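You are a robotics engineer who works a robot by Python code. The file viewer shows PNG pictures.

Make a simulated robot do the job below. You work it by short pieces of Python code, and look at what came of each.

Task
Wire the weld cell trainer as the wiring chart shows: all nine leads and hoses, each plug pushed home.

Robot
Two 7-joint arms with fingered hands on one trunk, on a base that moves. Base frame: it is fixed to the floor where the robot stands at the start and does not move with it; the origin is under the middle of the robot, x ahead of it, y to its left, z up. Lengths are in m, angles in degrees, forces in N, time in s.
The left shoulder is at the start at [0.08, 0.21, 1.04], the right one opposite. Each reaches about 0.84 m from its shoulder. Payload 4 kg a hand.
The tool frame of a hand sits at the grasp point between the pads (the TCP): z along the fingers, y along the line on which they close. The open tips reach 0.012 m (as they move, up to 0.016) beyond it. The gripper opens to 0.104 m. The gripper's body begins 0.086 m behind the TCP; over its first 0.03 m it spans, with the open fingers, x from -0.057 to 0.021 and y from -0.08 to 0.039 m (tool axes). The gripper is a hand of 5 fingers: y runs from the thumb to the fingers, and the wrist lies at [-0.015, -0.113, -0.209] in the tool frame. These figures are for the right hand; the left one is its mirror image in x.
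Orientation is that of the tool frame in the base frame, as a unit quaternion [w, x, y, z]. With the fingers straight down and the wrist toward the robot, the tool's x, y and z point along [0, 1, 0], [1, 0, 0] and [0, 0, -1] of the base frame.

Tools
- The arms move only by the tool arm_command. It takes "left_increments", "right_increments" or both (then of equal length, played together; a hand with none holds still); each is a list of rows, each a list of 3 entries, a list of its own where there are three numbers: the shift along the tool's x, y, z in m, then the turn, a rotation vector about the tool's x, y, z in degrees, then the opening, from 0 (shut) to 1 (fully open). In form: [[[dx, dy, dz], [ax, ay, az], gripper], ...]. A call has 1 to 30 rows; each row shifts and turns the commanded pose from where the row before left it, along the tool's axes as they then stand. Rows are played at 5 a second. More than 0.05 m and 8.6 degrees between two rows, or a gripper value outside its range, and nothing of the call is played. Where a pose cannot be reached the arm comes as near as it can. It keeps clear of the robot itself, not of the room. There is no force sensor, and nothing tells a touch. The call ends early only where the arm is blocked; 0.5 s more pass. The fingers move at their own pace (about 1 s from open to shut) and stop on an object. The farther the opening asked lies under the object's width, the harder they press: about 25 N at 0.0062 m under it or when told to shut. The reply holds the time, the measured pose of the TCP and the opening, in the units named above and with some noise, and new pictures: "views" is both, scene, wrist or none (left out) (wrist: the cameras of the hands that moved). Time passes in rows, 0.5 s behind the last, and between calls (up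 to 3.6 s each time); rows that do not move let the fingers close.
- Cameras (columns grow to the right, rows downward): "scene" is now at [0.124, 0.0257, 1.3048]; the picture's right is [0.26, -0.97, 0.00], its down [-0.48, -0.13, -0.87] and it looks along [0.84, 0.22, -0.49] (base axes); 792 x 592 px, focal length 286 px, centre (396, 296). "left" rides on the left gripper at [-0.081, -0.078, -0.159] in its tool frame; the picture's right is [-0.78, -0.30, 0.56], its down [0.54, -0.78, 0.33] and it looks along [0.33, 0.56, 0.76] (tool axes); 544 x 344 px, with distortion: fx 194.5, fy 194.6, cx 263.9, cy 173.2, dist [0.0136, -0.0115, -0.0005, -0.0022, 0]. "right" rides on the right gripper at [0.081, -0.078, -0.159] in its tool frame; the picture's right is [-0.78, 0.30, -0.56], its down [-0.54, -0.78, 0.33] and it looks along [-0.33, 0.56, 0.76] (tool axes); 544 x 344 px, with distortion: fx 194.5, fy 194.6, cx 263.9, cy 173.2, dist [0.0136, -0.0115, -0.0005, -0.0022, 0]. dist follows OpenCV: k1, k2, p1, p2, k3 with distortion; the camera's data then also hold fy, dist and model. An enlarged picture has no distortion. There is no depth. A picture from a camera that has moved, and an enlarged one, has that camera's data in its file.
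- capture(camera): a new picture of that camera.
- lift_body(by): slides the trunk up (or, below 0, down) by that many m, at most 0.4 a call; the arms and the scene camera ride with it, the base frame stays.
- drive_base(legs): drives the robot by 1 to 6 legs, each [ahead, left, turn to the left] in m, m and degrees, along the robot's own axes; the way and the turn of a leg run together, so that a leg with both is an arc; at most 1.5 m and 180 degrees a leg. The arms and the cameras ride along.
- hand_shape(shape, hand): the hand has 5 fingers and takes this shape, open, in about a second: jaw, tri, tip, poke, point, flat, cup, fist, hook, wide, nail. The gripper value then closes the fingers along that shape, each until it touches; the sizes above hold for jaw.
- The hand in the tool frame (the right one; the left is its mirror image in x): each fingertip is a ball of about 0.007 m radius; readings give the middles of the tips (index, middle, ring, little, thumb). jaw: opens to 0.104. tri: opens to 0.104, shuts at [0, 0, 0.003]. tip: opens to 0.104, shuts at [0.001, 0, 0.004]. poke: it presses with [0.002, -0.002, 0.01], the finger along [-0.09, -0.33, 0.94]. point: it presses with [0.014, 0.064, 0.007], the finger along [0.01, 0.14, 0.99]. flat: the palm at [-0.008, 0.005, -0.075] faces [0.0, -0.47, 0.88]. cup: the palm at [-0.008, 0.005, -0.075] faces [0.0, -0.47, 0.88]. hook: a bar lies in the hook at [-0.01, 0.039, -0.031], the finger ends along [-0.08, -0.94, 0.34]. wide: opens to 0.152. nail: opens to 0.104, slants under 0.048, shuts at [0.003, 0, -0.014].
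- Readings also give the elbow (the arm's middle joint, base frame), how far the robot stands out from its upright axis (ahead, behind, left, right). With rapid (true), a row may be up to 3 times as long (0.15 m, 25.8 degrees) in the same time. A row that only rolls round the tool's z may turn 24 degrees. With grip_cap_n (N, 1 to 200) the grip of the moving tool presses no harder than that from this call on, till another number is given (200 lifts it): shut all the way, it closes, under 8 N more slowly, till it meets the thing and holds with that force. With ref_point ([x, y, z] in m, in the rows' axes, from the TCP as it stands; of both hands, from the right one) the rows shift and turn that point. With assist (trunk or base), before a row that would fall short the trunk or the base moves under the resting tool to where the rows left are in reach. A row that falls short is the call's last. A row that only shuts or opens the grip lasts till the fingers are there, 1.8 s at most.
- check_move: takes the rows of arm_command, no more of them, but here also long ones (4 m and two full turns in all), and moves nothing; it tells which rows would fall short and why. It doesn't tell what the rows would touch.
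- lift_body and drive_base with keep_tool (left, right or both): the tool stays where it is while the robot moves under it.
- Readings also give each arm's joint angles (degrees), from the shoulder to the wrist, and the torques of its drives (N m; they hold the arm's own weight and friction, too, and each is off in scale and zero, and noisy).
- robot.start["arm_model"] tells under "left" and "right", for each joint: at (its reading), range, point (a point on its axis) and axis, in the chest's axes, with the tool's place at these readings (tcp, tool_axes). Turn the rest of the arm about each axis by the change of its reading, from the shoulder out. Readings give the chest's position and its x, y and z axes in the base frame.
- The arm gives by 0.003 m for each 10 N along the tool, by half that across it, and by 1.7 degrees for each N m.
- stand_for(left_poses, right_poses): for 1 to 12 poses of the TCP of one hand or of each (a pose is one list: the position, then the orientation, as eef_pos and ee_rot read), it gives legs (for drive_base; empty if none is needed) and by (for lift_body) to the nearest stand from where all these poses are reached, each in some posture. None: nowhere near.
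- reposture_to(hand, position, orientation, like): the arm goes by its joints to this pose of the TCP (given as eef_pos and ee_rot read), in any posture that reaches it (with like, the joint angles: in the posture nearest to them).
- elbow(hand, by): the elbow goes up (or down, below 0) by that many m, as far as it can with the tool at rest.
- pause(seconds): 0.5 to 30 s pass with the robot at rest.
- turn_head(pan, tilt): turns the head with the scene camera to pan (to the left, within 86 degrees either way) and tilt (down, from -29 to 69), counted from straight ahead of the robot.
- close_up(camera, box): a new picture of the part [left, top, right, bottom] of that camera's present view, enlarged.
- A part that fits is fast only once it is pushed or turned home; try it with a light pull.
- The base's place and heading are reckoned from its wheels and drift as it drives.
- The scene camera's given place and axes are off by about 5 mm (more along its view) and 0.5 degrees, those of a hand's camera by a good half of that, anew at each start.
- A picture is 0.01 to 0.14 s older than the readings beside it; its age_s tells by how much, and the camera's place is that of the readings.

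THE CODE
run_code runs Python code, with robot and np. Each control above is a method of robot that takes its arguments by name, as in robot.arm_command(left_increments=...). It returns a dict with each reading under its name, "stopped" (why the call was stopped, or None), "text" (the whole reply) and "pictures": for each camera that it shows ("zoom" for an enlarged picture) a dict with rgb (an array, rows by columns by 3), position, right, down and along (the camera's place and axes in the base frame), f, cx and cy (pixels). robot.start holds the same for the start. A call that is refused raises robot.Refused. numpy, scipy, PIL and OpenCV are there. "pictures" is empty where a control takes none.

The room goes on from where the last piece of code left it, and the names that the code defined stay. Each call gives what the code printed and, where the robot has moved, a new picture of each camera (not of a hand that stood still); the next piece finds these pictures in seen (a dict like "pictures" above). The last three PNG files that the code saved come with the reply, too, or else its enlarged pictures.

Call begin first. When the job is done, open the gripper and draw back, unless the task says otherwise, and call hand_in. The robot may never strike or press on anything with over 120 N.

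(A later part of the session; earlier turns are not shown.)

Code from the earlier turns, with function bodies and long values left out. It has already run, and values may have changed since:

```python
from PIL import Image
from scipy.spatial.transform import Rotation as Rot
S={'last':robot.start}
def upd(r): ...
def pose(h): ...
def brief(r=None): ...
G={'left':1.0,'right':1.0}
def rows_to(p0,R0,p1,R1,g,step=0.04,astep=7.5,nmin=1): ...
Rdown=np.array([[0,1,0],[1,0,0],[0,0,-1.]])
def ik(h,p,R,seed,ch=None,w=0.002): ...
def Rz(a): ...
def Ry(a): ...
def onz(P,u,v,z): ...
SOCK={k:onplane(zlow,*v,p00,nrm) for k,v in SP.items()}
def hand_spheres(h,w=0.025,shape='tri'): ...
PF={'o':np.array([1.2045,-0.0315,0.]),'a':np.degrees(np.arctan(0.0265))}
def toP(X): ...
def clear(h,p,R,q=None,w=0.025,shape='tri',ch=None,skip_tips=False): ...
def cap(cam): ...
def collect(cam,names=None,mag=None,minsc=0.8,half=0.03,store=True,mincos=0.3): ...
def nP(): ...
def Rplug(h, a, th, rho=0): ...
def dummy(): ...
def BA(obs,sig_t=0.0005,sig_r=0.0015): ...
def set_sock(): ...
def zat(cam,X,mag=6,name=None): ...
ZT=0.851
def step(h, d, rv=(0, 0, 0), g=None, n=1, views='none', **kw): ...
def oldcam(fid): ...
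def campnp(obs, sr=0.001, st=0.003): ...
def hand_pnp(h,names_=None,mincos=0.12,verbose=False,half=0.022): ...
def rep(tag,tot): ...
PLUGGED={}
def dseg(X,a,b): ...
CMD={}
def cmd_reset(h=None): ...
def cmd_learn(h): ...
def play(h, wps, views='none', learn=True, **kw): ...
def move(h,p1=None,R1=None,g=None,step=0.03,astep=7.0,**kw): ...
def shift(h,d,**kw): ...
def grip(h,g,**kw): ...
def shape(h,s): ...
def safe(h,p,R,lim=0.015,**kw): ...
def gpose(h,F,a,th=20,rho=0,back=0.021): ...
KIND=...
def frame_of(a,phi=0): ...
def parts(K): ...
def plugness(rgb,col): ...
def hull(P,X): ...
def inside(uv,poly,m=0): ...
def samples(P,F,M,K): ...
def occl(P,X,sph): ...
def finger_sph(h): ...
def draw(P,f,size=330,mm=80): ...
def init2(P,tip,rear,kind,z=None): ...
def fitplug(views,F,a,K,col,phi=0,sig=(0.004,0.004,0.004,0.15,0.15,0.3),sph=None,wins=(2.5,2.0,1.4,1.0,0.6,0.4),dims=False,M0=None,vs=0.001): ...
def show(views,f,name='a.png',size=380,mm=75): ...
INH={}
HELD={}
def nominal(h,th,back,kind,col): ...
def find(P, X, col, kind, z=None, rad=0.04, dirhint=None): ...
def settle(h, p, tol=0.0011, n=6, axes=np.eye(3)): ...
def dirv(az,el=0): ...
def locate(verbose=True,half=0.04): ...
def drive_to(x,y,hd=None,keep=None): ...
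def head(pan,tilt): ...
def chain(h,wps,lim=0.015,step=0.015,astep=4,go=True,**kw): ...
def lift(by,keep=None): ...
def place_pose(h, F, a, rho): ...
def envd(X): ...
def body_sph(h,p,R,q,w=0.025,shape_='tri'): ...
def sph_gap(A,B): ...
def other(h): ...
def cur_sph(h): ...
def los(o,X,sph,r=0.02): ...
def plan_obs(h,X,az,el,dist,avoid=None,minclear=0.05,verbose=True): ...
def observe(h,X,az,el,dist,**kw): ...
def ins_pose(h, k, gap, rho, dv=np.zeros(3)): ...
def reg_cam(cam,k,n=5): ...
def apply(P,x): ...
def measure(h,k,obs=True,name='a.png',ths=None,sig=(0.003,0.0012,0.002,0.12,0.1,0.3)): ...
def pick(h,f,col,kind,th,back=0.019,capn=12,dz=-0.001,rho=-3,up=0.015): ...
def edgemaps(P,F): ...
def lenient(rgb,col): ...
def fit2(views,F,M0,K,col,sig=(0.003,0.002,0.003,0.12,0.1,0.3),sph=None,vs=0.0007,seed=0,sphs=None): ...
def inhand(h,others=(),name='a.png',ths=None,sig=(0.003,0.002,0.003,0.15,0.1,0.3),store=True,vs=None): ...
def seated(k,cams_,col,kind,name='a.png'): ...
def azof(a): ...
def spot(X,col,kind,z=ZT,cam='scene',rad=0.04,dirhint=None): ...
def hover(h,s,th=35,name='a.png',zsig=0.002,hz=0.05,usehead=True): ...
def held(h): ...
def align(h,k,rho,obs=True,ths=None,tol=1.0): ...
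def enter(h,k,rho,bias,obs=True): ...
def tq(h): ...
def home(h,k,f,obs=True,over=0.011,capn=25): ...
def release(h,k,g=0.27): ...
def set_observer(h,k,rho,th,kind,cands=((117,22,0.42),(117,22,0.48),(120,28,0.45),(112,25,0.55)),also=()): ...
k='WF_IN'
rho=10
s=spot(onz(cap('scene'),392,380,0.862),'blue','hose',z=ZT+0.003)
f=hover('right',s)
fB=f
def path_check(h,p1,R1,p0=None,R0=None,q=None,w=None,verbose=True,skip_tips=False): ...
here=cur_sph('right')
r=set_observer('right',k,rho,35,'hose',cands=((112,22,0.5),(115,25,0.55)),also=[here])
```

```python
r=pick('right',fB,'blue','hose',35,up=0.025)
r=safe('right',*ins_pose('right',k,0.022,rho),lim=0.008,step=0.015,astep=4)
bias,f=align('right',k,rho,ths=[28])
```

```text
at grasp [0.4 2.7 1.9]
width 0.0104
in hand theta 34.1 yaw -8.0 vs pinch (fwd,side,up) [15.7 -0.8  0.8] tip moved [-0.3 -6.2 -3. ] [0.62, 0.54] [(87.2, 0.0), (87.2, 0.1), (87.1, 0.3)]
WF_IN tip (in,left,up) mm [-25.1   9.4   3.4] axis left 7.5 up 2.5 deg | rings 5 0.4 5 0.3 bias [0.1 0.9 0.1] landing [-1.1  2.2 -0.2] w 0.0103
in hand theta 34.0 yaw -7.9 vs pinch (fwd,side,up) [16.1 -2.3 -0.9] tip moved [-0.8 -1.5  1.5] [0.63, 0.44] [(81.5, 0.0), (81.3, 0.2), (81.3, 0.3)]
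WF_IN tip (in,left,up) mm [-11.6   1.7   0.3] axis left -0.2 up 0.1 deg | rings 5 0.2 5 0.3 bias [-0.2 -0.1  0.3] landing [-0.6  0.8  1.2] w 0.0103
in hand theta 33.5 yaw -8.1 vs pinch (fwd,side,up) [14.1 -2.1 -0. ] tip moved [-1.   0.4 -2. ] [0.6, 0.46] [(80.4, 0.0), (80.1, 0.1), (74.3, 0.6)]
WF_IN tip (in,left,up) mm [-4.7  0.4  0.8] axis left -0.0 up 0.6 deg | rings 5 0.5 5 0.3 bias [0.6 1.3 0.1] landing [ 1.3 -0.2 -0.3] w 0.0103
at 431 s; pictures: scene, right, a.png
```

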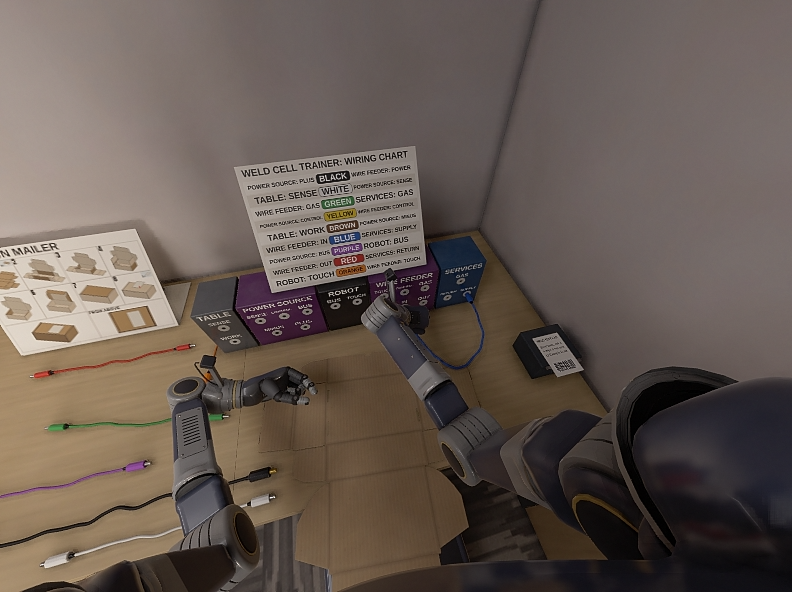

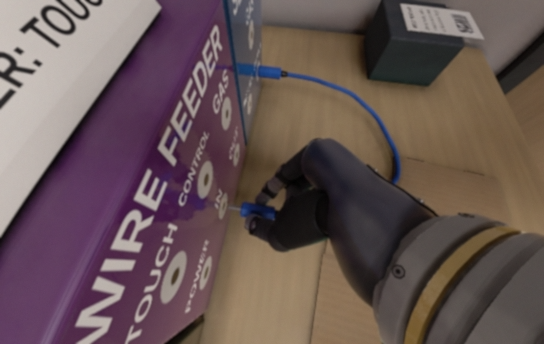

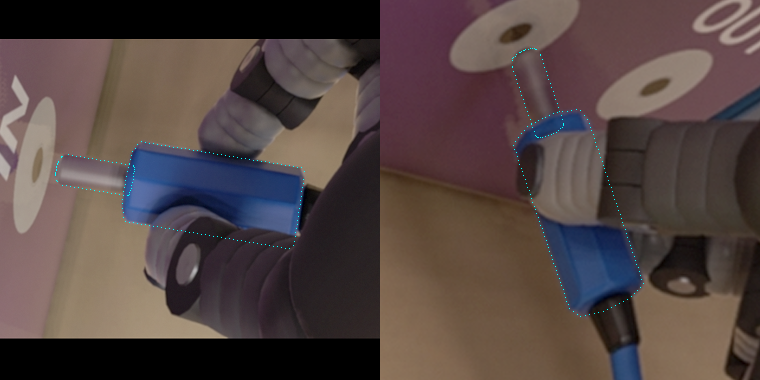

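```python
def tc_of(h,k,f):
    p,R=CMD[h][:2]; tip=SOCK[k]+Rz(PF['a'])@f['err']; return R.T@(tip-p-0.7*(pose(h)[0]-p))
def aim(h,k,gap,tc,R): return SOCK[k]-nP()*gap-R@tc,R
def align(h,k,rho,obs=True,ths=None,tol=1.1):
    f=measure(h,k,obs,name=None,ths=ths); held(h); tc=tc_of(h,k,f); n=0
    for gap in (0.011,0.0045,0.0035,0.0055,0.0035,0.0055):
        if gap==0.011 and f['err'][0]>-0.013 and np.hypot(*f['err'][1:])<0.003: continue
        R=CMD[h][1]; ax=Rz(PF['a'])@f['ax']; rv=np.cross(ax,nP())
        if np.linalg.norm(rv)>0.012: R=Rot.from_rotvec(rv*(1 if gap>0.01 else 0.7)).as_matrix()@R
        r=move(h,*aim(h,k,gap,tc,R),step=0.006 if gap>0.01 else 0.004,astep=3); held(h)
        f=measure(h,k,obs,name=None); t2=tc_of(h,k,f); tc=t2 if n==0 else 0.4*tc+0.6*t2; n+=1
        if gap<0.01 and np.hypot(*f['err'][1:])<tol/1000*(1+0.15*n) and np.abs(f['ax'][1:]).max()<0.045: break
    show(f['views'],f,'a.png'); return tc,f
def enter(h,k,tc,obs=True):
    r=move(h,*aim(h,k,-0.0065,tc,CMD[h][1]),step=0.0025,learn=False); held(h)
    return measure(h,k,obs,name='b.png')
tc=tc_of('right',k,f)
f=enter('right',k,tc)
if f['err'][0]>0.0025 and np.hypot(*f['err'][1:])<0.002: f=home('right',k,f)
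```

```text
in hand theta 32.1 yaw -10.6 vs pinch (fwd,side,up) [15.5 -2.1  0.6] tip moved [ 0.9 -1.2 -0.4] [0.6, 0.42] [(78.2, 0.0), (77.0, 0.4), (74.9, 0.5)]
WF_IN tip (in,left,up) mm [4.  0.1 0.2] axis left 2.2 up 2.4 deg | rings 4 0.2 4 0.3 bias [ 0.4  0.8 -0.4] landing [-2.5 -0.5 -0.4] w 0.0107
push lag 7.6 tq 2.29
in hand theta 33.7 yaw -8.5 vs pinch (fwd,side,up) [13.8 -1.  -0.9] tip moved [-4.2  2.1  0.6] [0.42, 0.32] [(53.7, 0.0), (49.0, 3.0), (48.7, 2.9)]
WF_IN tip (in,left,up) mm [14.1 -0.5 -0.6] axis left 0.3 up 0.4 deg | rings 2 0.1 3 0.1 bias [-0.2  0.7 -0.1] landing [-7.6  0.2  1.8] w 0.0072
at 435 s; pictures: scene, right, b.png, c.png
```

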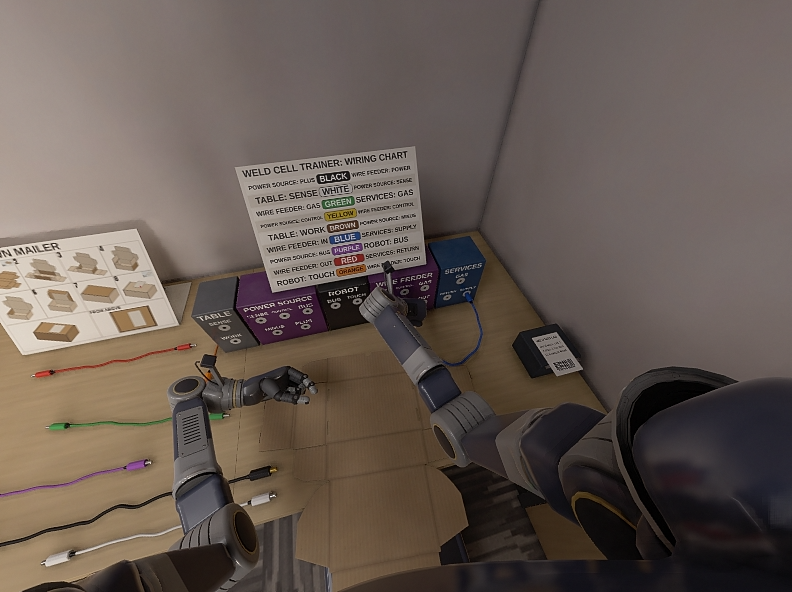

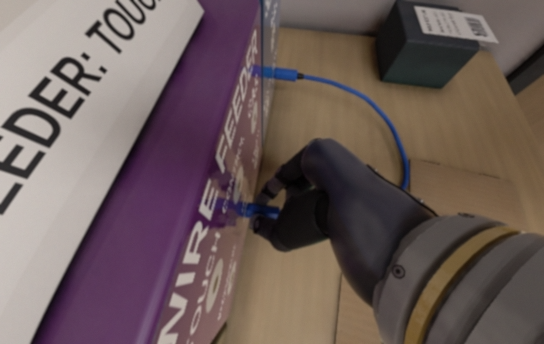

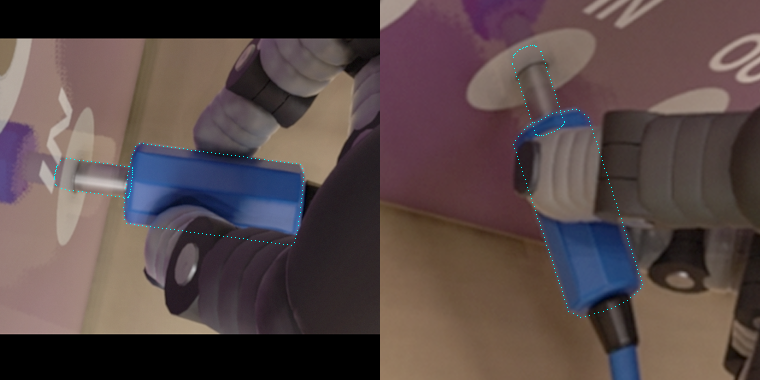

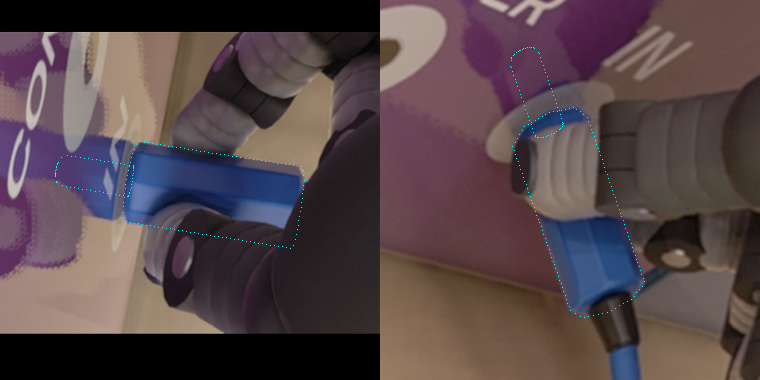

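```python
r=shift('right',nP()*0.004,step=0.002,learn=False); print(tq('right'))
f=measure('right',k,name='b.png')
release('right',k)
e=seated(k,['right','left'],'blue','hose')
```

```text
2.91
in hand theta 33.9 yaw -8.9 vs pinch (fwd,side,up) [12.2 -0.8 -1.9] tip moved [-2.4  0.4  0.2] [0.4, 0.32] [(51.5, 0.0), (42.4, 3.6), (42.2, 3.6)]
WF_IN tip (in,left,up) mm [14.6 -0.8 -1.4] axis left 0.5 up -0.0 deg | rings 0 0 2 0.1 bias [0. 0. 0.] landing [-9.3  0.5  2.5] w 0.0071
light pull tq -0.4 rest 0.4
WF_IN shoulder (in,left,up) mm [-0.7  0.  -0.1] [0.51, 0.41] [(86.6, 0.0), (86.5, 0.1), (59.5, 0.2)]
at 442 s; pictures: scene, right, b.png, a.png
```

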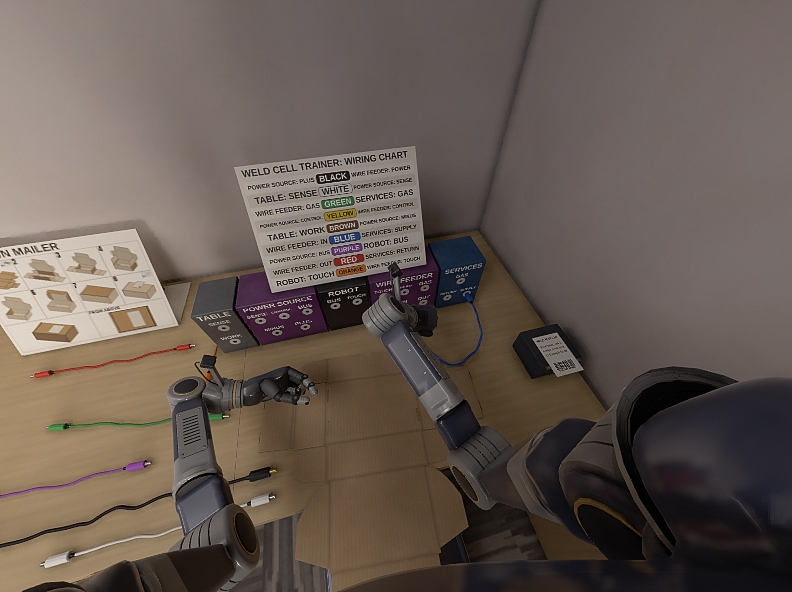

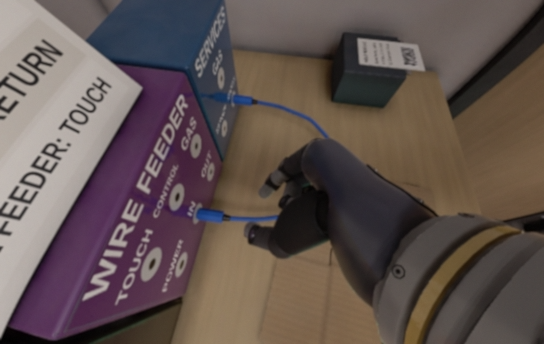

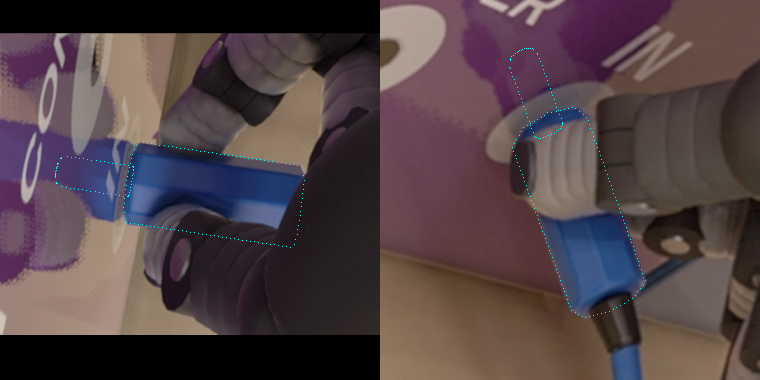

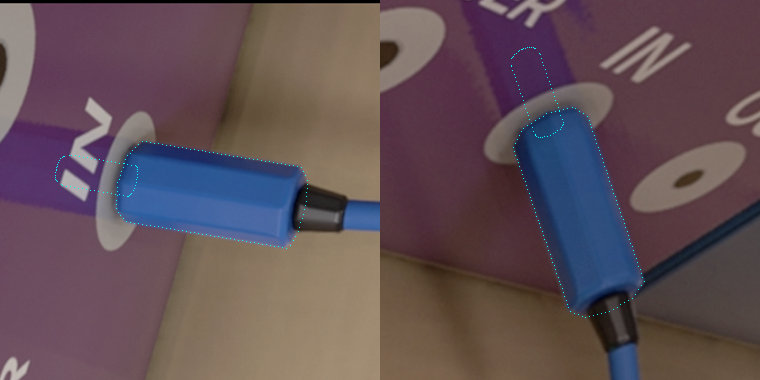

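```python
def side_depth(cam,k,col,kind,sph=None):
    # axial place of a plug that sits in its socket, from one registered side view
    K=KIND[kind]; x,n,e=reg_cam(cam,k); v=apply(zat(cam,SOCK[k]-nP()*0.018,6),x)
    f=fit2([v],SOCK[k],frame_of(nP()),dict(K,l=0.0026),col,sig=(0.003,0.0002,0.0002,0.02,0.02,0.4),sph=sph); f['K']=K
    return (f['F']-SOCK[k])@nP()*1000,v,f
del PLUGGED[k]
pg,Rg=gpose('right',SOCK[k],nP(),35,5,0.025)
r=safe('right',pg+[-0.008,0,0.03],Rg,lim=0.006); r=move('right',pg,Rg,step=0.008)
PLUGGED[k]='blue'
r=grip('right',0,grip_cap_n=25); r=upd(robot.pause(seconds=0.5))
ims=[]
for d in (0,0.010,0.005,0.005):
    if d: r=shift('right',nP()*d,step=0.0025,learn=False)
    dd,v,f=side_depth('left',k,'blue','hose',finger_sph('right')); print(d,'tq',S['last']['right_joint torques'],'depth %.2f'%dd,f['q'],'lag %.1f'%((CMD['right'][0]-pose('right')[0])@nP()*1000),S['last']['right_grip_width'])
    ims.append(draw(v,dict(f,F=SOCK[k]),260,60))
release('right',k)
e=seated(k,['right','left'],'blue','hose',None)
Image.fromarray(np.hstack(ims)).save('a.png')
```

```text
0 tq [-2.85, 9.36, -1.47, 5.47, -0.65, 0.4, 0.02] depth -0.43 [0.36] lag 0.6 0.0089
0.01 tq [-0.75, 15.8, -1.17, 6.49, -1.47, 2.81, 0.23] depth -0.57 [0.35] lag 7.8 0.0089
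0.005 tq [-0.66, 17.27, -1.37, 7.34, -1.54, 3.61, 0.3] depth -0.57 [0.37] lag 10.5 0.0089
0.005 tq [-0.75, 17.97, -1.09, 6.72, -1.7, 4.18, 0.4] depth -0.65 [0.36] lag 11.6 0.0089
light pull tq 0.65 rest 1.43
WF_IN shoulder (in,left,up) mm [-0.4 -0.  -0.1] [0.54, 0.43] [(92.0, 0.0), (92.0, 0.0), (92.0, 0.0)]
at 455 s; pictures: scene, right, a.png
```

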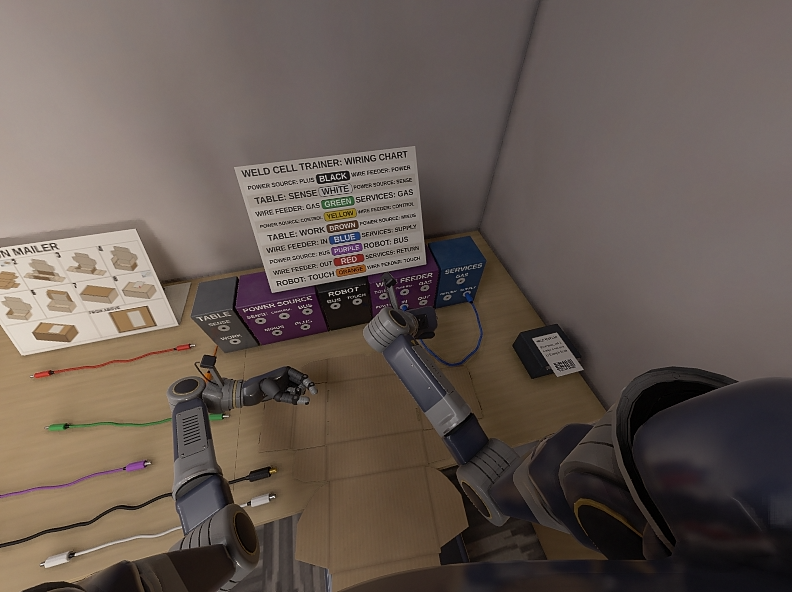

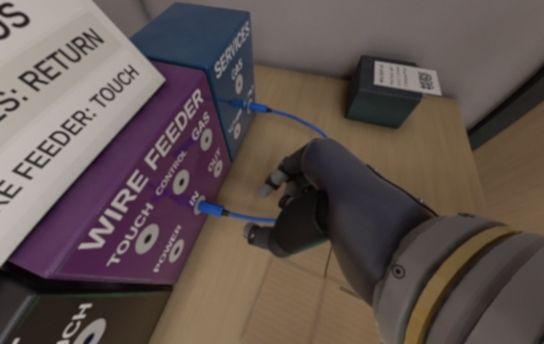

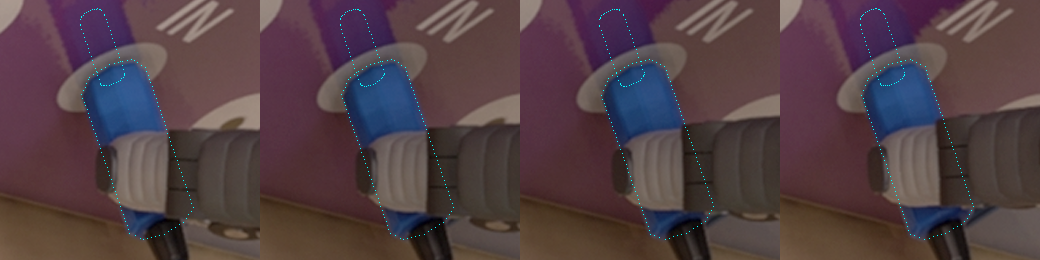

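```python
def basepose(): bx,by,bh=S['last']['robot x, y, heading']; return np.array([bx,by,0]),Rz(bh)
def park(h,z=1.1,out=0.33,fw=0.40):
    b,Rb=basepose(); m=1 if h=='left' else -1
    return safe(h,b+Rb@[fw,m*out,z],Rb@Ry(-22)@Rdown,step=0.04,lim=0.02)
def transit(x,y,hd=None):
    bx,by,bh=S['last']['robot x, y, heading']; xm=0.5; legs=[]; cur=np.array([bx,by,0])
    pts=[(x,y)] if (by+0.055)*(y+0.055)>0 and min(abs(by+0.055),abs(y+0.055))>0.22 or max(bx,x)<=0.52 else [(min(bx,xm),by),(min(x,xm),y),(x,y)]
    for px,py in pts:
        d=Rz(-bh)@(np.array([px,py,0])-cur); cur=np.array([px,py,0])
        if np.linalg.norm(d)>0.004: legs.append([float(d[0]),float(d[1]),0.0])
    if hd is not None and abs(hd-bh)>0.8: legs.append([0.0,0.0,float(hd-bh)])
    r=upd(robot.drive_base(legs=legs)); cmd_reset()
    if r['stopped']: print('STOPPED',r['stopped'])
    print('base',r['robot x, y, heading']); return r
r=shift('right',[-0.03,0,0.08]); r=park('left'); r=park('right',out=0.25)
r=transit(0.58,0.50,1.4); r=head(-12,45); locate(); brief()
```

```text
base [0.574, 0.5086, 2.5]
located 16 shift [ 8.3 -6.9] 0.01 dz -0.0 res 0.6 {'o': array([ 1.2108, -0.0375,  0.    ]), 'a': np.float64(1.3623028606734853)}
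stopped None; time_s 470.3; robot x, y, heading [0.5737, 0.5086, 2.5]; chest position [0.5755, 0.5077, 1.3569]; head pan, tilt [-12.0, 44.9]; 
left [0.9649, 0.8571, 1.1009] [0.131, 0.676, 0.711, 0.139] w 0.0143 tip q [30.7, -2.6, 12.6, 128.9, 37.2, -78.3, -34.0] elb [0.6192, 0.6988, 1.0589]
right [0.9909, 0.2799, 1.1001] [0.132, 0.678, 0.71, 0.139] w 0.028 tip q [-11.5, -15.8, 27.5, 137.1, 18.3, -64.2, -9.6] elb [0.5652, 0.2844, 1.0702]
at 470 s; pictures: scene, right, left, 988_zoom.png, 989_zoom.png, 990_zoom.png
```

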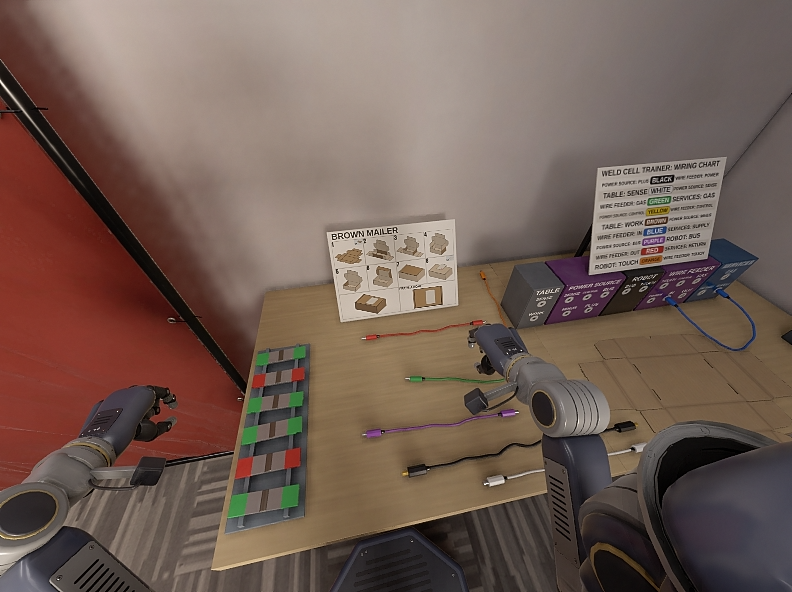

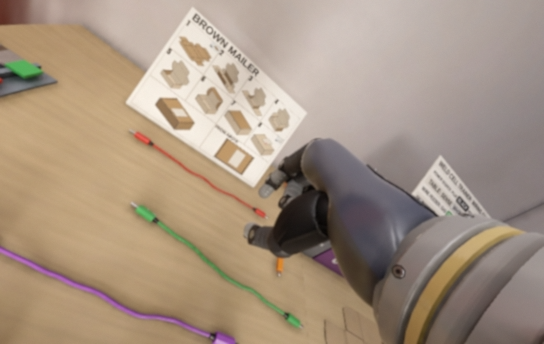

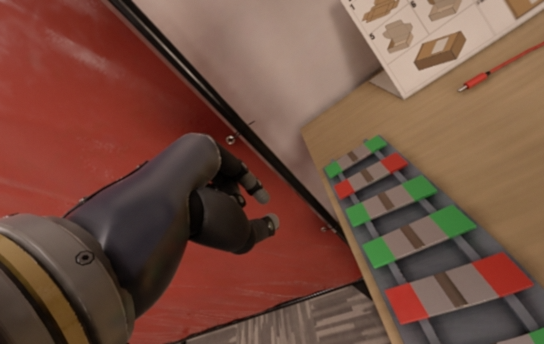

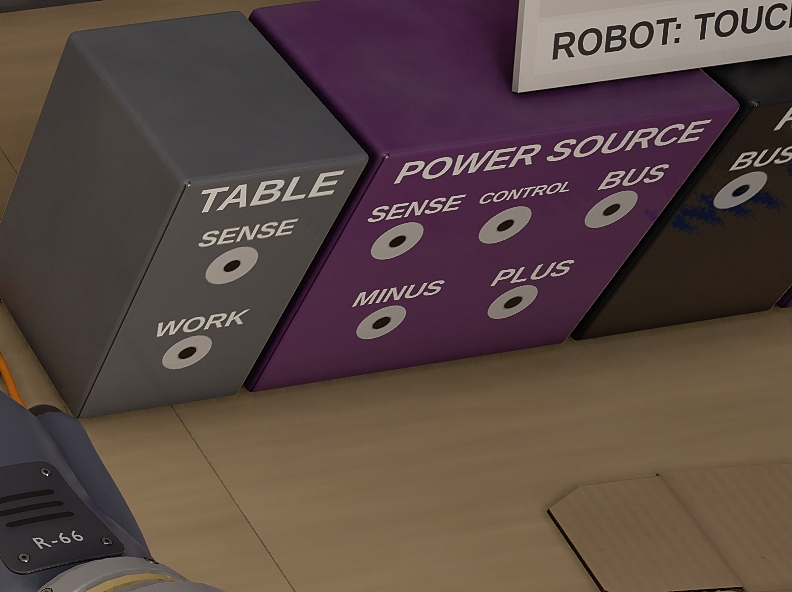

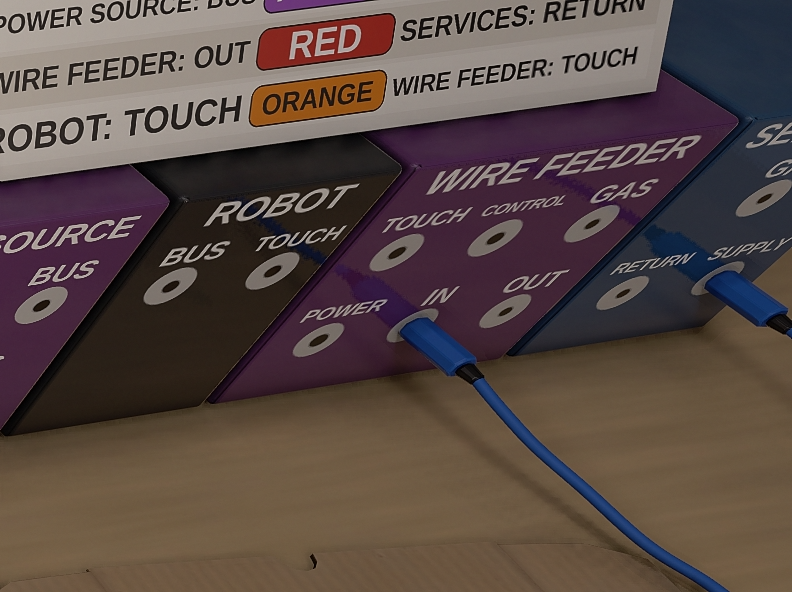

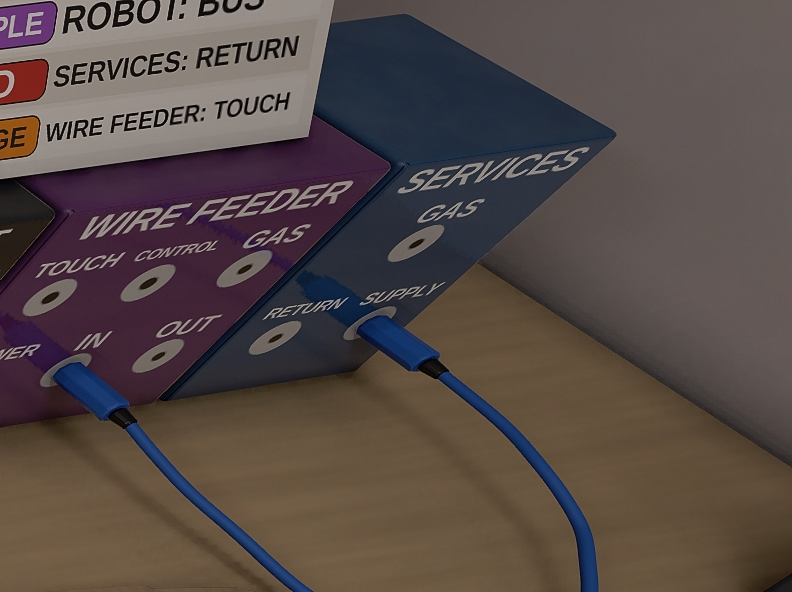

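```python
Ps=cap('scene'); print('sign foot',toP(onz(Ps,340,321,ZT)),toP(onz(Ps,457,307,ZT)),'red right',onz(Ps,485,321,ZT+0.007))
s=spot(onz(Ps,370,337,ZT+0.007),'red','hose')
pg,Rg=gpose('right',s['F'],s['a'],35,-3,0.021); q,e,_=ik('right',pg,Rg,S['last']['right_joint angles']); print(q,e,clear('right',pg,Rg,q,0.028,'tip'))
f=hover('right',s,zsig=0.0006)
```

```text
sign foot [[0.1514 0.6201 0.851 ]] [[0.139  0.2035 0.851 ]] red right [1.2607 0.0986 0.858 ]
spot [1.2572 0.5029 0.8583] az 90 score 0.76
[ -9.4269  45.2746  31.035   20.7451  34.3825 -31.9688 -30.9747] 0.00016523075459603292 {'table': -0.0, 'card': 0.428, 'panel': 0.295, 'chart': 0.488, 'post': 0.568, 'wall': 0.241, 'sign': 0.016, 'printer': 1.125, 'plugs': 0.83}
lying [1.2556 0.5049 0.8586] az 91 under 0.8513 [0.66, 0.59] [(107.4, 0.0), (107.3, 0.1), (107.3, 0.2)] [-0.7 -1.6 -0.5]
at 473 s; pictures: scene, right, a.png
```

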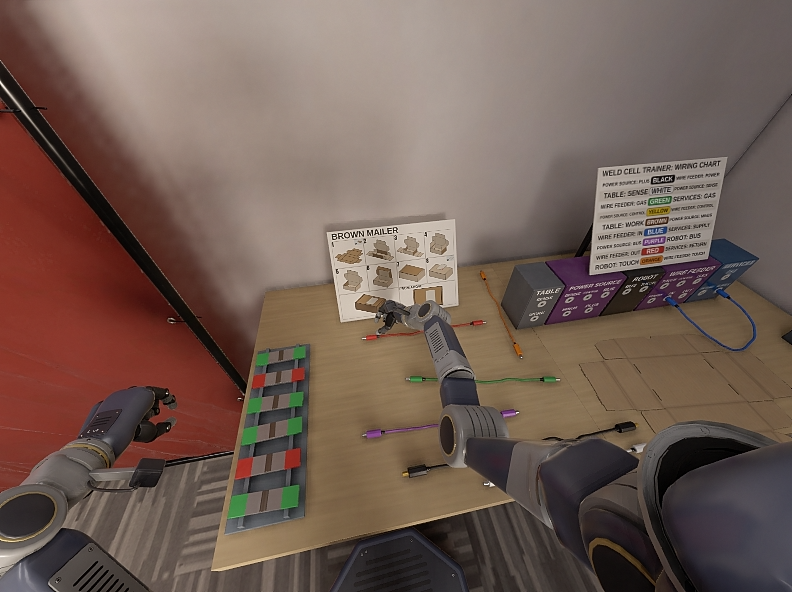

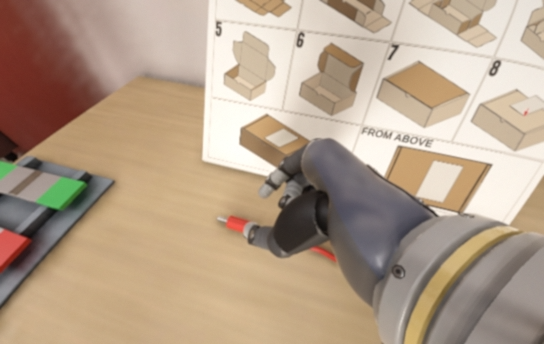

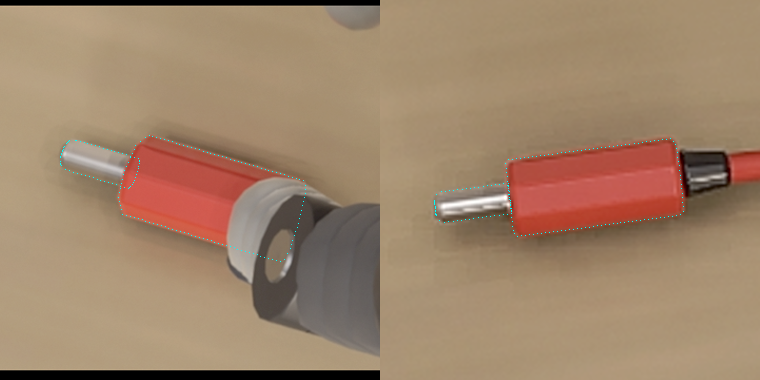

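```python
r=pick('right',f,'red','hose',35,back=0.022,up=0.02); held('right')
g=inhand('right',name=None)
W=[([1.2,0.44,0.95],Rplug('right',dirv(88,35),35,0)),([1.14,0.36,1.10],Rplug('right',dirv(75,70),35,0)),([1.08,0.3,1.25],Rplug('right',dirv(55,86),35,0)),([1.03,0.28,1.34],Rplug('right',dirv(45,88),35,0))]
chain('right',W,go=False)
r=chain('right',W,step=0.018,astep=5); held('right')
g=inhand('right',['scene'],ths=[30]); brief()
```

```text
at grasp [ 0.2 -0.3  1.5]
width 0.0102
in hand theta 33.1 yaw -0.7 vs pinch (fwd,side,up) [21.   0.4  0.2] tip moved [ 0.4 -2.3 -1.4] [0.71] [(58.7, 0.0), (58.7, 0.2), (58.7, 0.1)]
q [ -5.  31.  35.  43.  64. -62. -27.] err 0.0000 {'table': 0.042, 'sign': 0.039}
q [-15.  13.  46.  72.  98. -66.  -7.] err 0.0000 {}
q [-20.  -9.  37. 106. 130. -29.  -7.] err 0.0000 {}
q [-27. -19.  41. 128. 126.  -7.   2.] err 0.0001 {}
in hand theta 34.5 yaw 0.3 vs pinch (fwd,side,up) [17.9  0.4 -2.5] tip moved [-3.7  0.7  1.3] [0.83, 0.63] [(110.6, 0.0), (110.4, 0.0), (109.9, 0.3)]
stopped None; time_s 488.2; robot x, y, heading [0.5737, 0.5086, 2.5]; chest position [0.5753, 0.5067, 1.3558]; head pan, tilt [-12.0, 44.9]; 
left [0.964, 0.8579, 1.1003] [0.131, 0.676, 0.712, 0.14] w 0.0143 tip q [30.7, -2.6, 12.6, 128.9, 37.2, -78.3, -34.0] elb [0.6173, 0.6985, 1.0576]
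right [1.0308, 0.2826, 1.3409] [-0.337, 0.442, 0.184, 0.811] w 0.0111 tip q [-30.9, -19.2, 43.7, 128.0, 130.9, -6.0, -3.0] elb [0.5647, 0.2482, 1.0776]
at 489 s; pictures: scene, right, a.png
```

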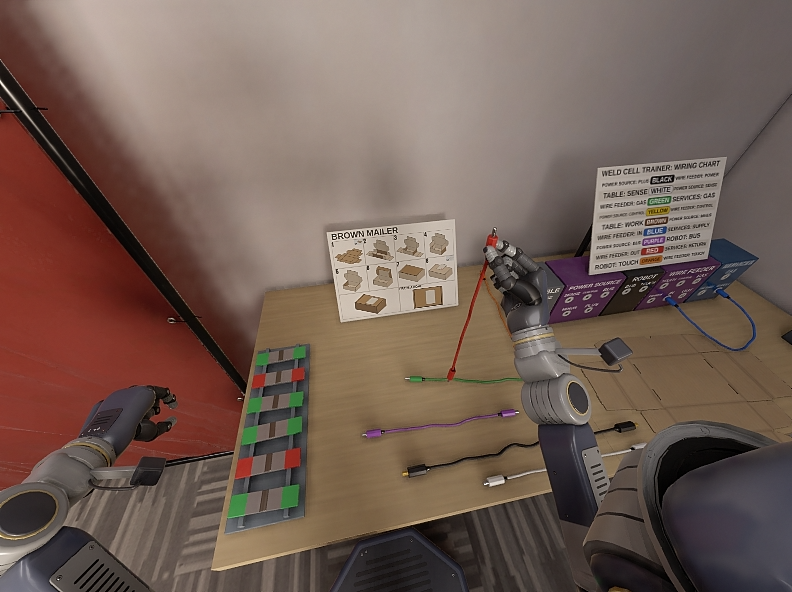

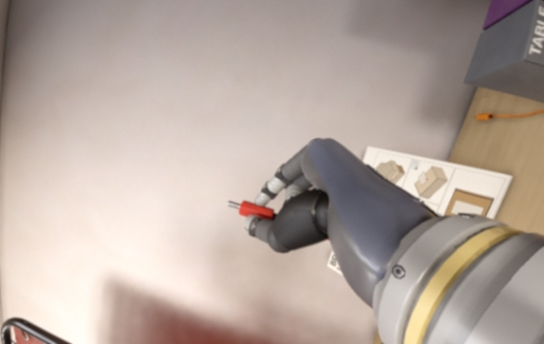

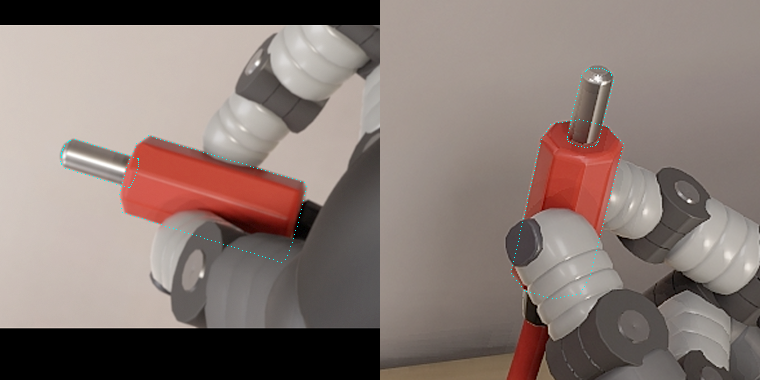

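```python
r=move('right',None,Rplug('right',dirv(50,76),35,0),astep=4)
r=transit(0.58,-0.33,1.4); held('right'); r=head(-12,48); locate(); brief()
k='S_RETURN'; rho=8
W=[([1.02,-0.38,1.27],Rplug('right',dirv(45,76),35,0)),([1.03,-0.44,1.2],Rplug('right',dirv(25,68),35,0)),([1.06,-0.54,1.11],Rplug('right',dirv(5,52),35,5)),([1.10,-0.62,1.0],Rplug('right',dirv(-10,30),35,8)),ins_pose('right',k,0.028,rho)]
chain('right',W+[ins_pose('right',k,-0.0147,rho)],go=False); dummy()
```

```text
base [0.5862, -0.335, 1.1]
located 15 shift [-0.1  1.8] -0.01 dz 0.6 res 0.5 {'o': array([ 1.2106, -0.0357,  0.    ]), 'a': np.float64(1.3521954122864157)}
stopped None; time_s 502.2; robot x, y, heading [0.5863, -0.335, 1.1]; chest position [0.584, -0.3364, 1.3571]; head pan, tilt [-12.0, 48.0]; 
left [0.9837, 0.0012, 1.1006] [0.132, 0.687, 0.702, 0.137] w 0.0143 tip q [30.7, -2.6, 12.6, 128.9, 37.2, -78.3, -34.0] elb [0.6316, -0.1463, 1.0584]
right [1.0309, -0.5755, 1.3399] [-0.335, 0.516, 0.231, 0.753] w 0.0113 tip q [-61.1, -45.0, 70.2, 131.9, 135.8, 5.5, 9.5] elb [0.5487, -0.7296, 1.1493]
q [-66. -18.  22. 123.  91.  39.   7.] err 0.0000 {}
q [-63. -19.  16. 116.  88.  61.   5.] err 0.0000 {}
q [-55. -19.  22. 110. 103.  64.  -4.] err 0.0000 {}
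q [-47.  -6.  34.  96. 121.  62. -25.] err 0.0000 {}
q [-23.  20.  43.  74. 142.  53. -86.] err 0.0000 {'table': 0.043, 'card': 0.045, 'panel': 0.055, 'plugs': 0.024}
q [-18.  29.  41.  63. 136.  50. -85.] err 0.0000 {'table': 0.043, 'card': 0.052, 'panel': 0.012, 'plugs': 0.016}
at 503 s; pictures: scene, right, left, x.png
```

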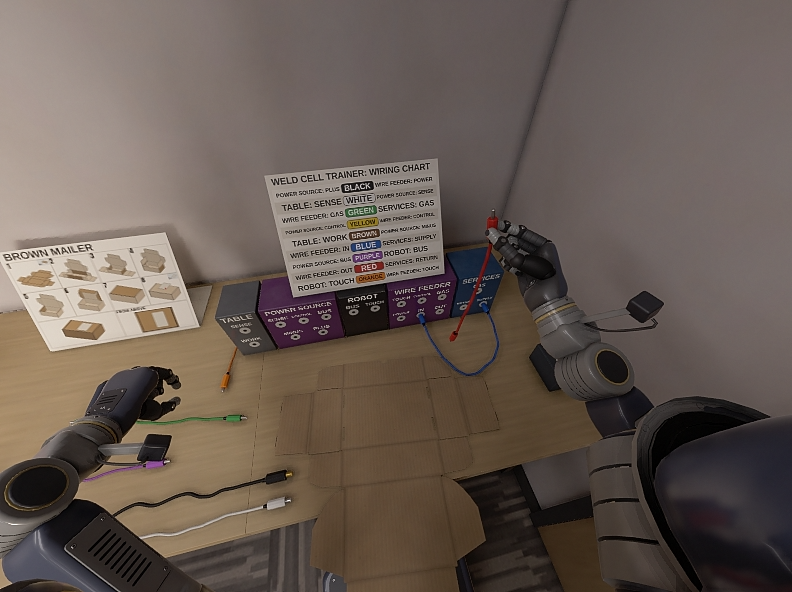

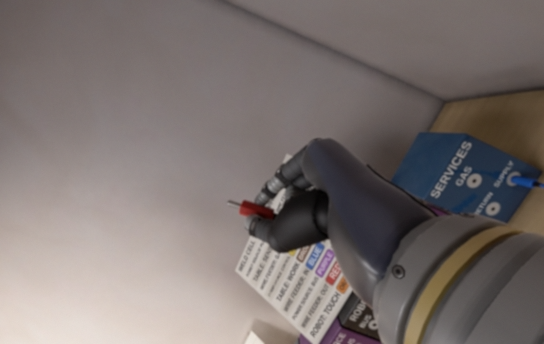

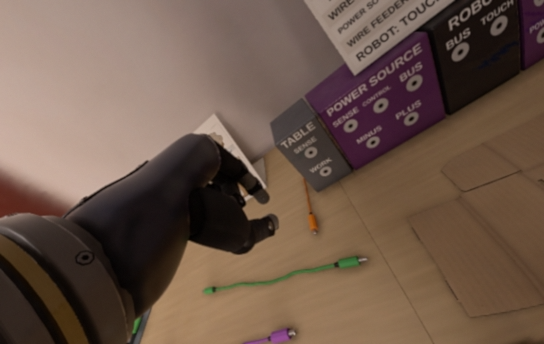

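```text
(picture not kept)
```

```python
def rcheck(h,W):
    p0,R0=CMD[h][:2]; rows=[]
    for p,R in W: rows+=rows_to(p0,R0,np.array(p,float),R,G[h],0.15,30); p0,R0=np.array(p,float),R
    t=robot.check_move(**{h+'_increments':rows})['text'].split('\n')[0]; print(t); return t.startswith('every')
W=[([1.02,-0.38,1.28],Rplug('right',dirv(45,76),35,0))]+[([1.02,-0.39,1.235],Rplug('right',dirv(40,76),35,0)),([1.03,-0.45,1.19],Rplug('right',dirv(25,68),35,0))]+W[2:]
if rcheck('right',W+[ins_pose('right',k,-0.0147,rho)]):
    r=chain('right',W[:1],step=0.02); r=upd(robot.pause(seconds=2)); 
    r=chain('right',W[1:],lim=0.012); held('right'); brief()
    keep=(INH['right'],HELD['right'])
    r=set_observer('right',k,rho,35,'hose',cands=((117,24,0.48),(120,28,0.5)))
    INH['right'],HELD['right']=keep
    f=measure('right',k,ths=[25])
```

```text
every row is in reach
stopped None; time_s 522.8; robot x, y, heading [0.5863, -0.335, 1.1]; chest position [0.5856, -0.3356, 1.3575]; head pan, tilt [-12.0, 48.0]; 
left [0.9838, 0.0024, 1.0993] [0.134, 0.687, 0.701, 0.137] w 0.0143 tip q [30.8, -2.8, 12.7, 129.1, 37.4, -78.3, -34.1] elb [0.6298, -0.1501, 1.0594]
right [1.1619, -0.6762, 0.907] [-0.071, 0.953, -0.005, 0.295] w 0.0112 tip q [-22.5, 19.7, 42.7, 74.7, 142.6, 52.9, -86.8] elb [0.7415, -0.4979, 1.0668]
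home pose q [-18.  28.  41.  63. 135.  49. -84.] err 0.0000 {'table': 0.041, 'card': 0.049, 'panel': 0.011, 'plugs': 0.017}
obs [ 1.1175 -0.3431  0.9488] [ -4.  18.  -5.  72.  53. -53. -33.] clear 0.041 gap 0.199 (0, 0.45) los -0.001
in hand theta 21.1 yaw 4.4 vs pinch (fwd,side,up) [19.8 -0.6 -1.4] tip moved [ 6.1  1.6 -6.8] [0.64, 0.48] [(85.2, 0.0), (85.1, 0.1), (85.0, 0.2)]
S_RETURN tip (in,left,up) mm [-26.9  -3.    9.7] axis left -5.8 up 12.4 deg | rings 4 0.5 5 0.4 bias [ 0.   1.9 -0.2] landing [ 0.  -1.4  0.6] w 0.0113
at 526 s; pictures: scene, right, left, a.png
```

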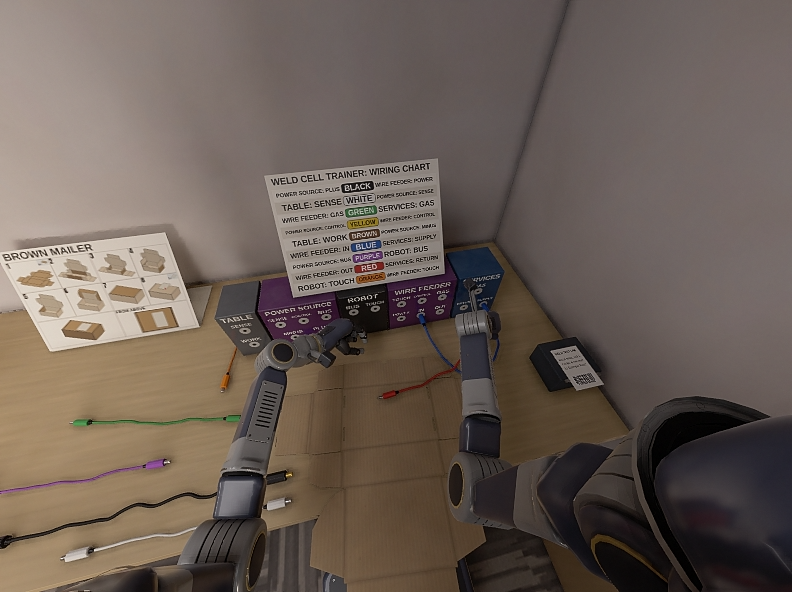

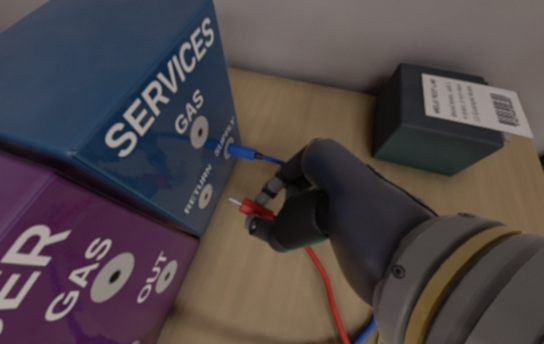

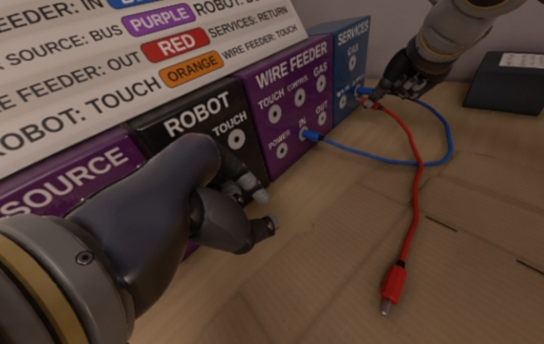

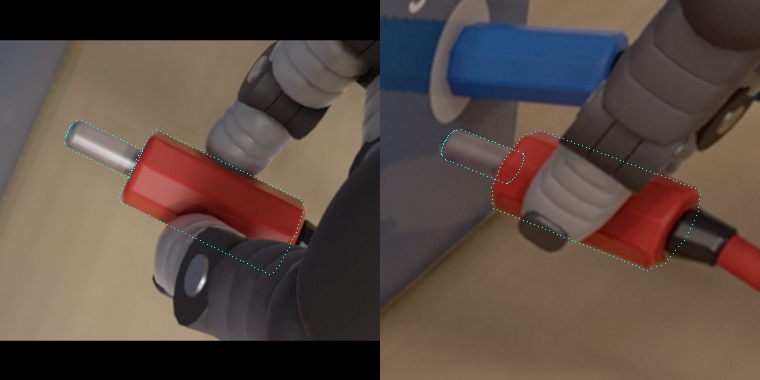

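```python
def home_clear(h,k,tc,over=0.012):
    p,R=aim(h,k,-KIND[HELD[h][0]]['l']-over,tc,CMD[h][1]); q,e,_=ik(h,p,R,S['last'][h+'_joint angles'])
    c=clear(h,p,R,q,0.015,S['last'][h+'_shape'],skip_tips=True); s=hand_spheres(h,0.015,'tip'); s=s[s[:,2]<-0.07]
    c['panel(body)']=round(float((envd(p+s[:,:3]@R.T)['panel']-s[:,3]).min()),3); del c['panel']
    print('at home: q',q.round(0),'err %.4f'%e,{a:b for a,b in c.items() if b<0.04}); return min(c.values()),e
tc,f=align('right',k,rho); home_clear('right',k,tc)
```

```text
in hand theta 21.1 yaw 4.4 vs pinch (fwd,side,up) [19.8 -0.6 -1.6] tip moved [-0.1  0.1  0.2] [0.63, 0.48] [(85.6, 0.0), (85.5, 0.1), (85.3, 0.3)]
S_RETURN tip (in,left,up) mm [-26.8  -3.    9.5] axis left -5.8 up 12.4 deg | rings 4 0.5 5 0.4 bias [ 0.   1.9 -0.2] landing [ 0.  -1.4  0.6] w 0.0113
in hand theta 19.3 yaw 1.7 vs pinch (fwd,side,up) [17.1 -2.2 -1.3] tip moved [-2.9 -2.9 -1.6] [0.66, 0.44] [(83.0, 0.0), (82.9, 0.1), (82.8, 0.2)]
S_RETURN tip (in,left,up) mm [-12.1  -1.5   1.7] axis left 1.9 up 2.3 deg | rings 4 0.6 5 0.4 bias [0.3 1.3 0.6] landing [ 1.4 -2.8  0.1] w 0.0112
in hand theta 19.1 yaw 1.7 vs pinch (fwd,side,up) [15.3 -0.7 -1.3] tip moved [-1.6  1.5 -0.7] [0.6, 0.46] [(78.8, 0.0), (78.8, 0.1), (78.8, 0.1)]
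S_RETURN tip (in,left,up) mm [-4.6 -1.   0.8] axis left 1.0 up 1.0 deg | rings 0 0 5 0.4 bias [0. 0. 0.] landing [2.  0.7 1.1] w 0.0112
at home: q [-10.  40.  38.  51. 133.  60. -96.] err 0.0000 {'chart': 0.023, 'plugs': 0.016, 'panel(body)': 0.012}
at 528 s; pictures: scene, right, a.png
```

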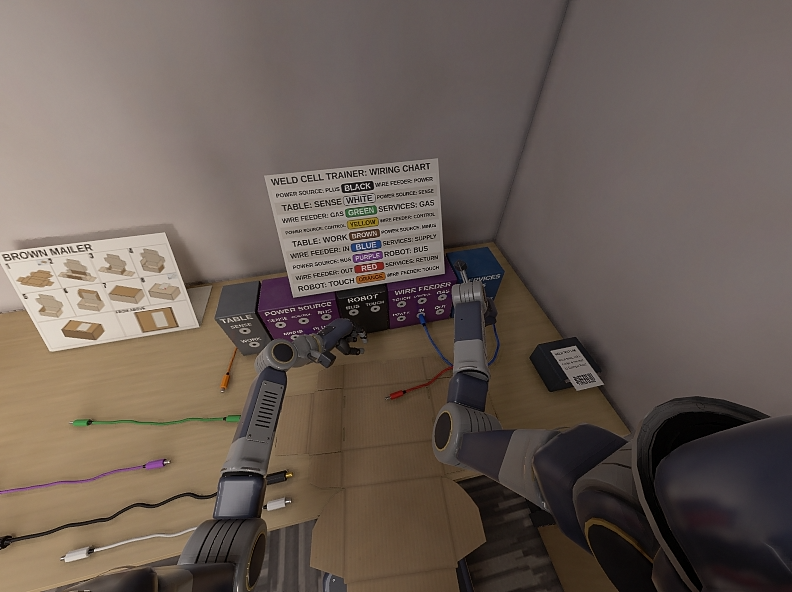

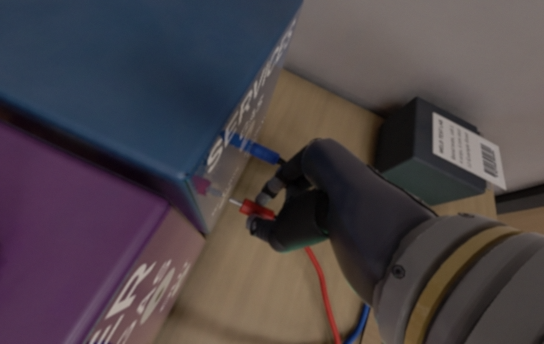

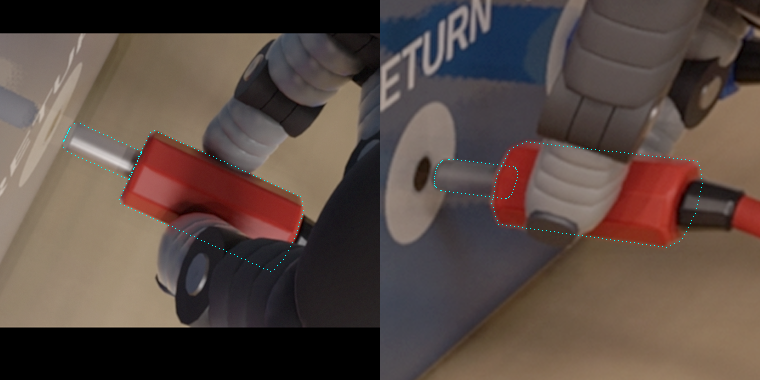

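```python
def home(h,k,f,obs=True,over=0.014,capn=25):
    l=KIND[HELD[h][0]]['l']; lag=(CMD[h][0]-pose(h)[0])@nP(); need=l-f['err'][0]-lag
    r=grip(h,0.0,grip_cap_n=capn)
    r=shift(h,nP()*(need+over),step=0.0025,learn=False)
    d,v,g=side_depth(other(h) if obs is True else obs,k,HELD[h][1],HELD[h][0],finger_sph(h))
    print('push lag %.1f'%((CMD[h][0]-pose(h)[0])@nP()*1000),'tq',tq(h),'shoulder %.1f'%d,g['q'],'w',S['last'][h+'_grip_width']); show([v],g,'c.png',size=260); return d
def finish(h,k,tc,obs=True,g=0.27,over=0.014):
    f=enter(h,k,tc,obs); print('tq',tq(h))
    if not(f['err'][0]>0.002 and np.hypot(*f['err'][1:])<0.0025): raise Exception('not entered')
    d=home(h,k,f,obs,over)
    for i in range(2):
        if d>-1.2: break
        r=shift(h,nP()*0.004,step=0.002,learn=False); d,v,_=side_depth(other(h) if obs is True else obs,k,HELD[h][1],HELD[h][0],finger_sph(h)); print('more: tq',tq(h),'shoulder %.1f'%d)
    if d<-1.2: raise Exception('not home')
    release(h,k,g); return seated(k,[h,other(h) if obs is True else obs],HELD[h][1],HELD[h][0])
e=finish('right',k,tc)
```

```text
in hand theta 8.7 yaw 2.7 vs pinch (fwd,side,up) [ 12.4  -0.9 -10.1] tip moved [-1.5 -0.4  1.7] [0.43, 0.44] [(54.2, 0.0), (54.2, 0.0), (52.6, 0.3)]
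S_RETURN tip (in,left,up) mm [ 4.1 -0.9  0.5] axis left -1.6 up 11.1 deg | rings 0 0 4 0.2 bias [0. 0. 0.] landing [-0.1 -0.6  2.7] w 0.0094
tq -0.5
push lag 6.3 tq -2.63 shoulder 3.6 [0.21] w 0.004
light pull tq 0.02 rest -0.49
S_RETURN shoulder (in,left,up) mm [-2.7  0.4 -0.4] [0.39, 0.23] [(37.7, 0.0), (37.6, 0.0), (33.0, 1.5)]
at 539 s; pictures: scene, right, b.png, c.png, a.png
```

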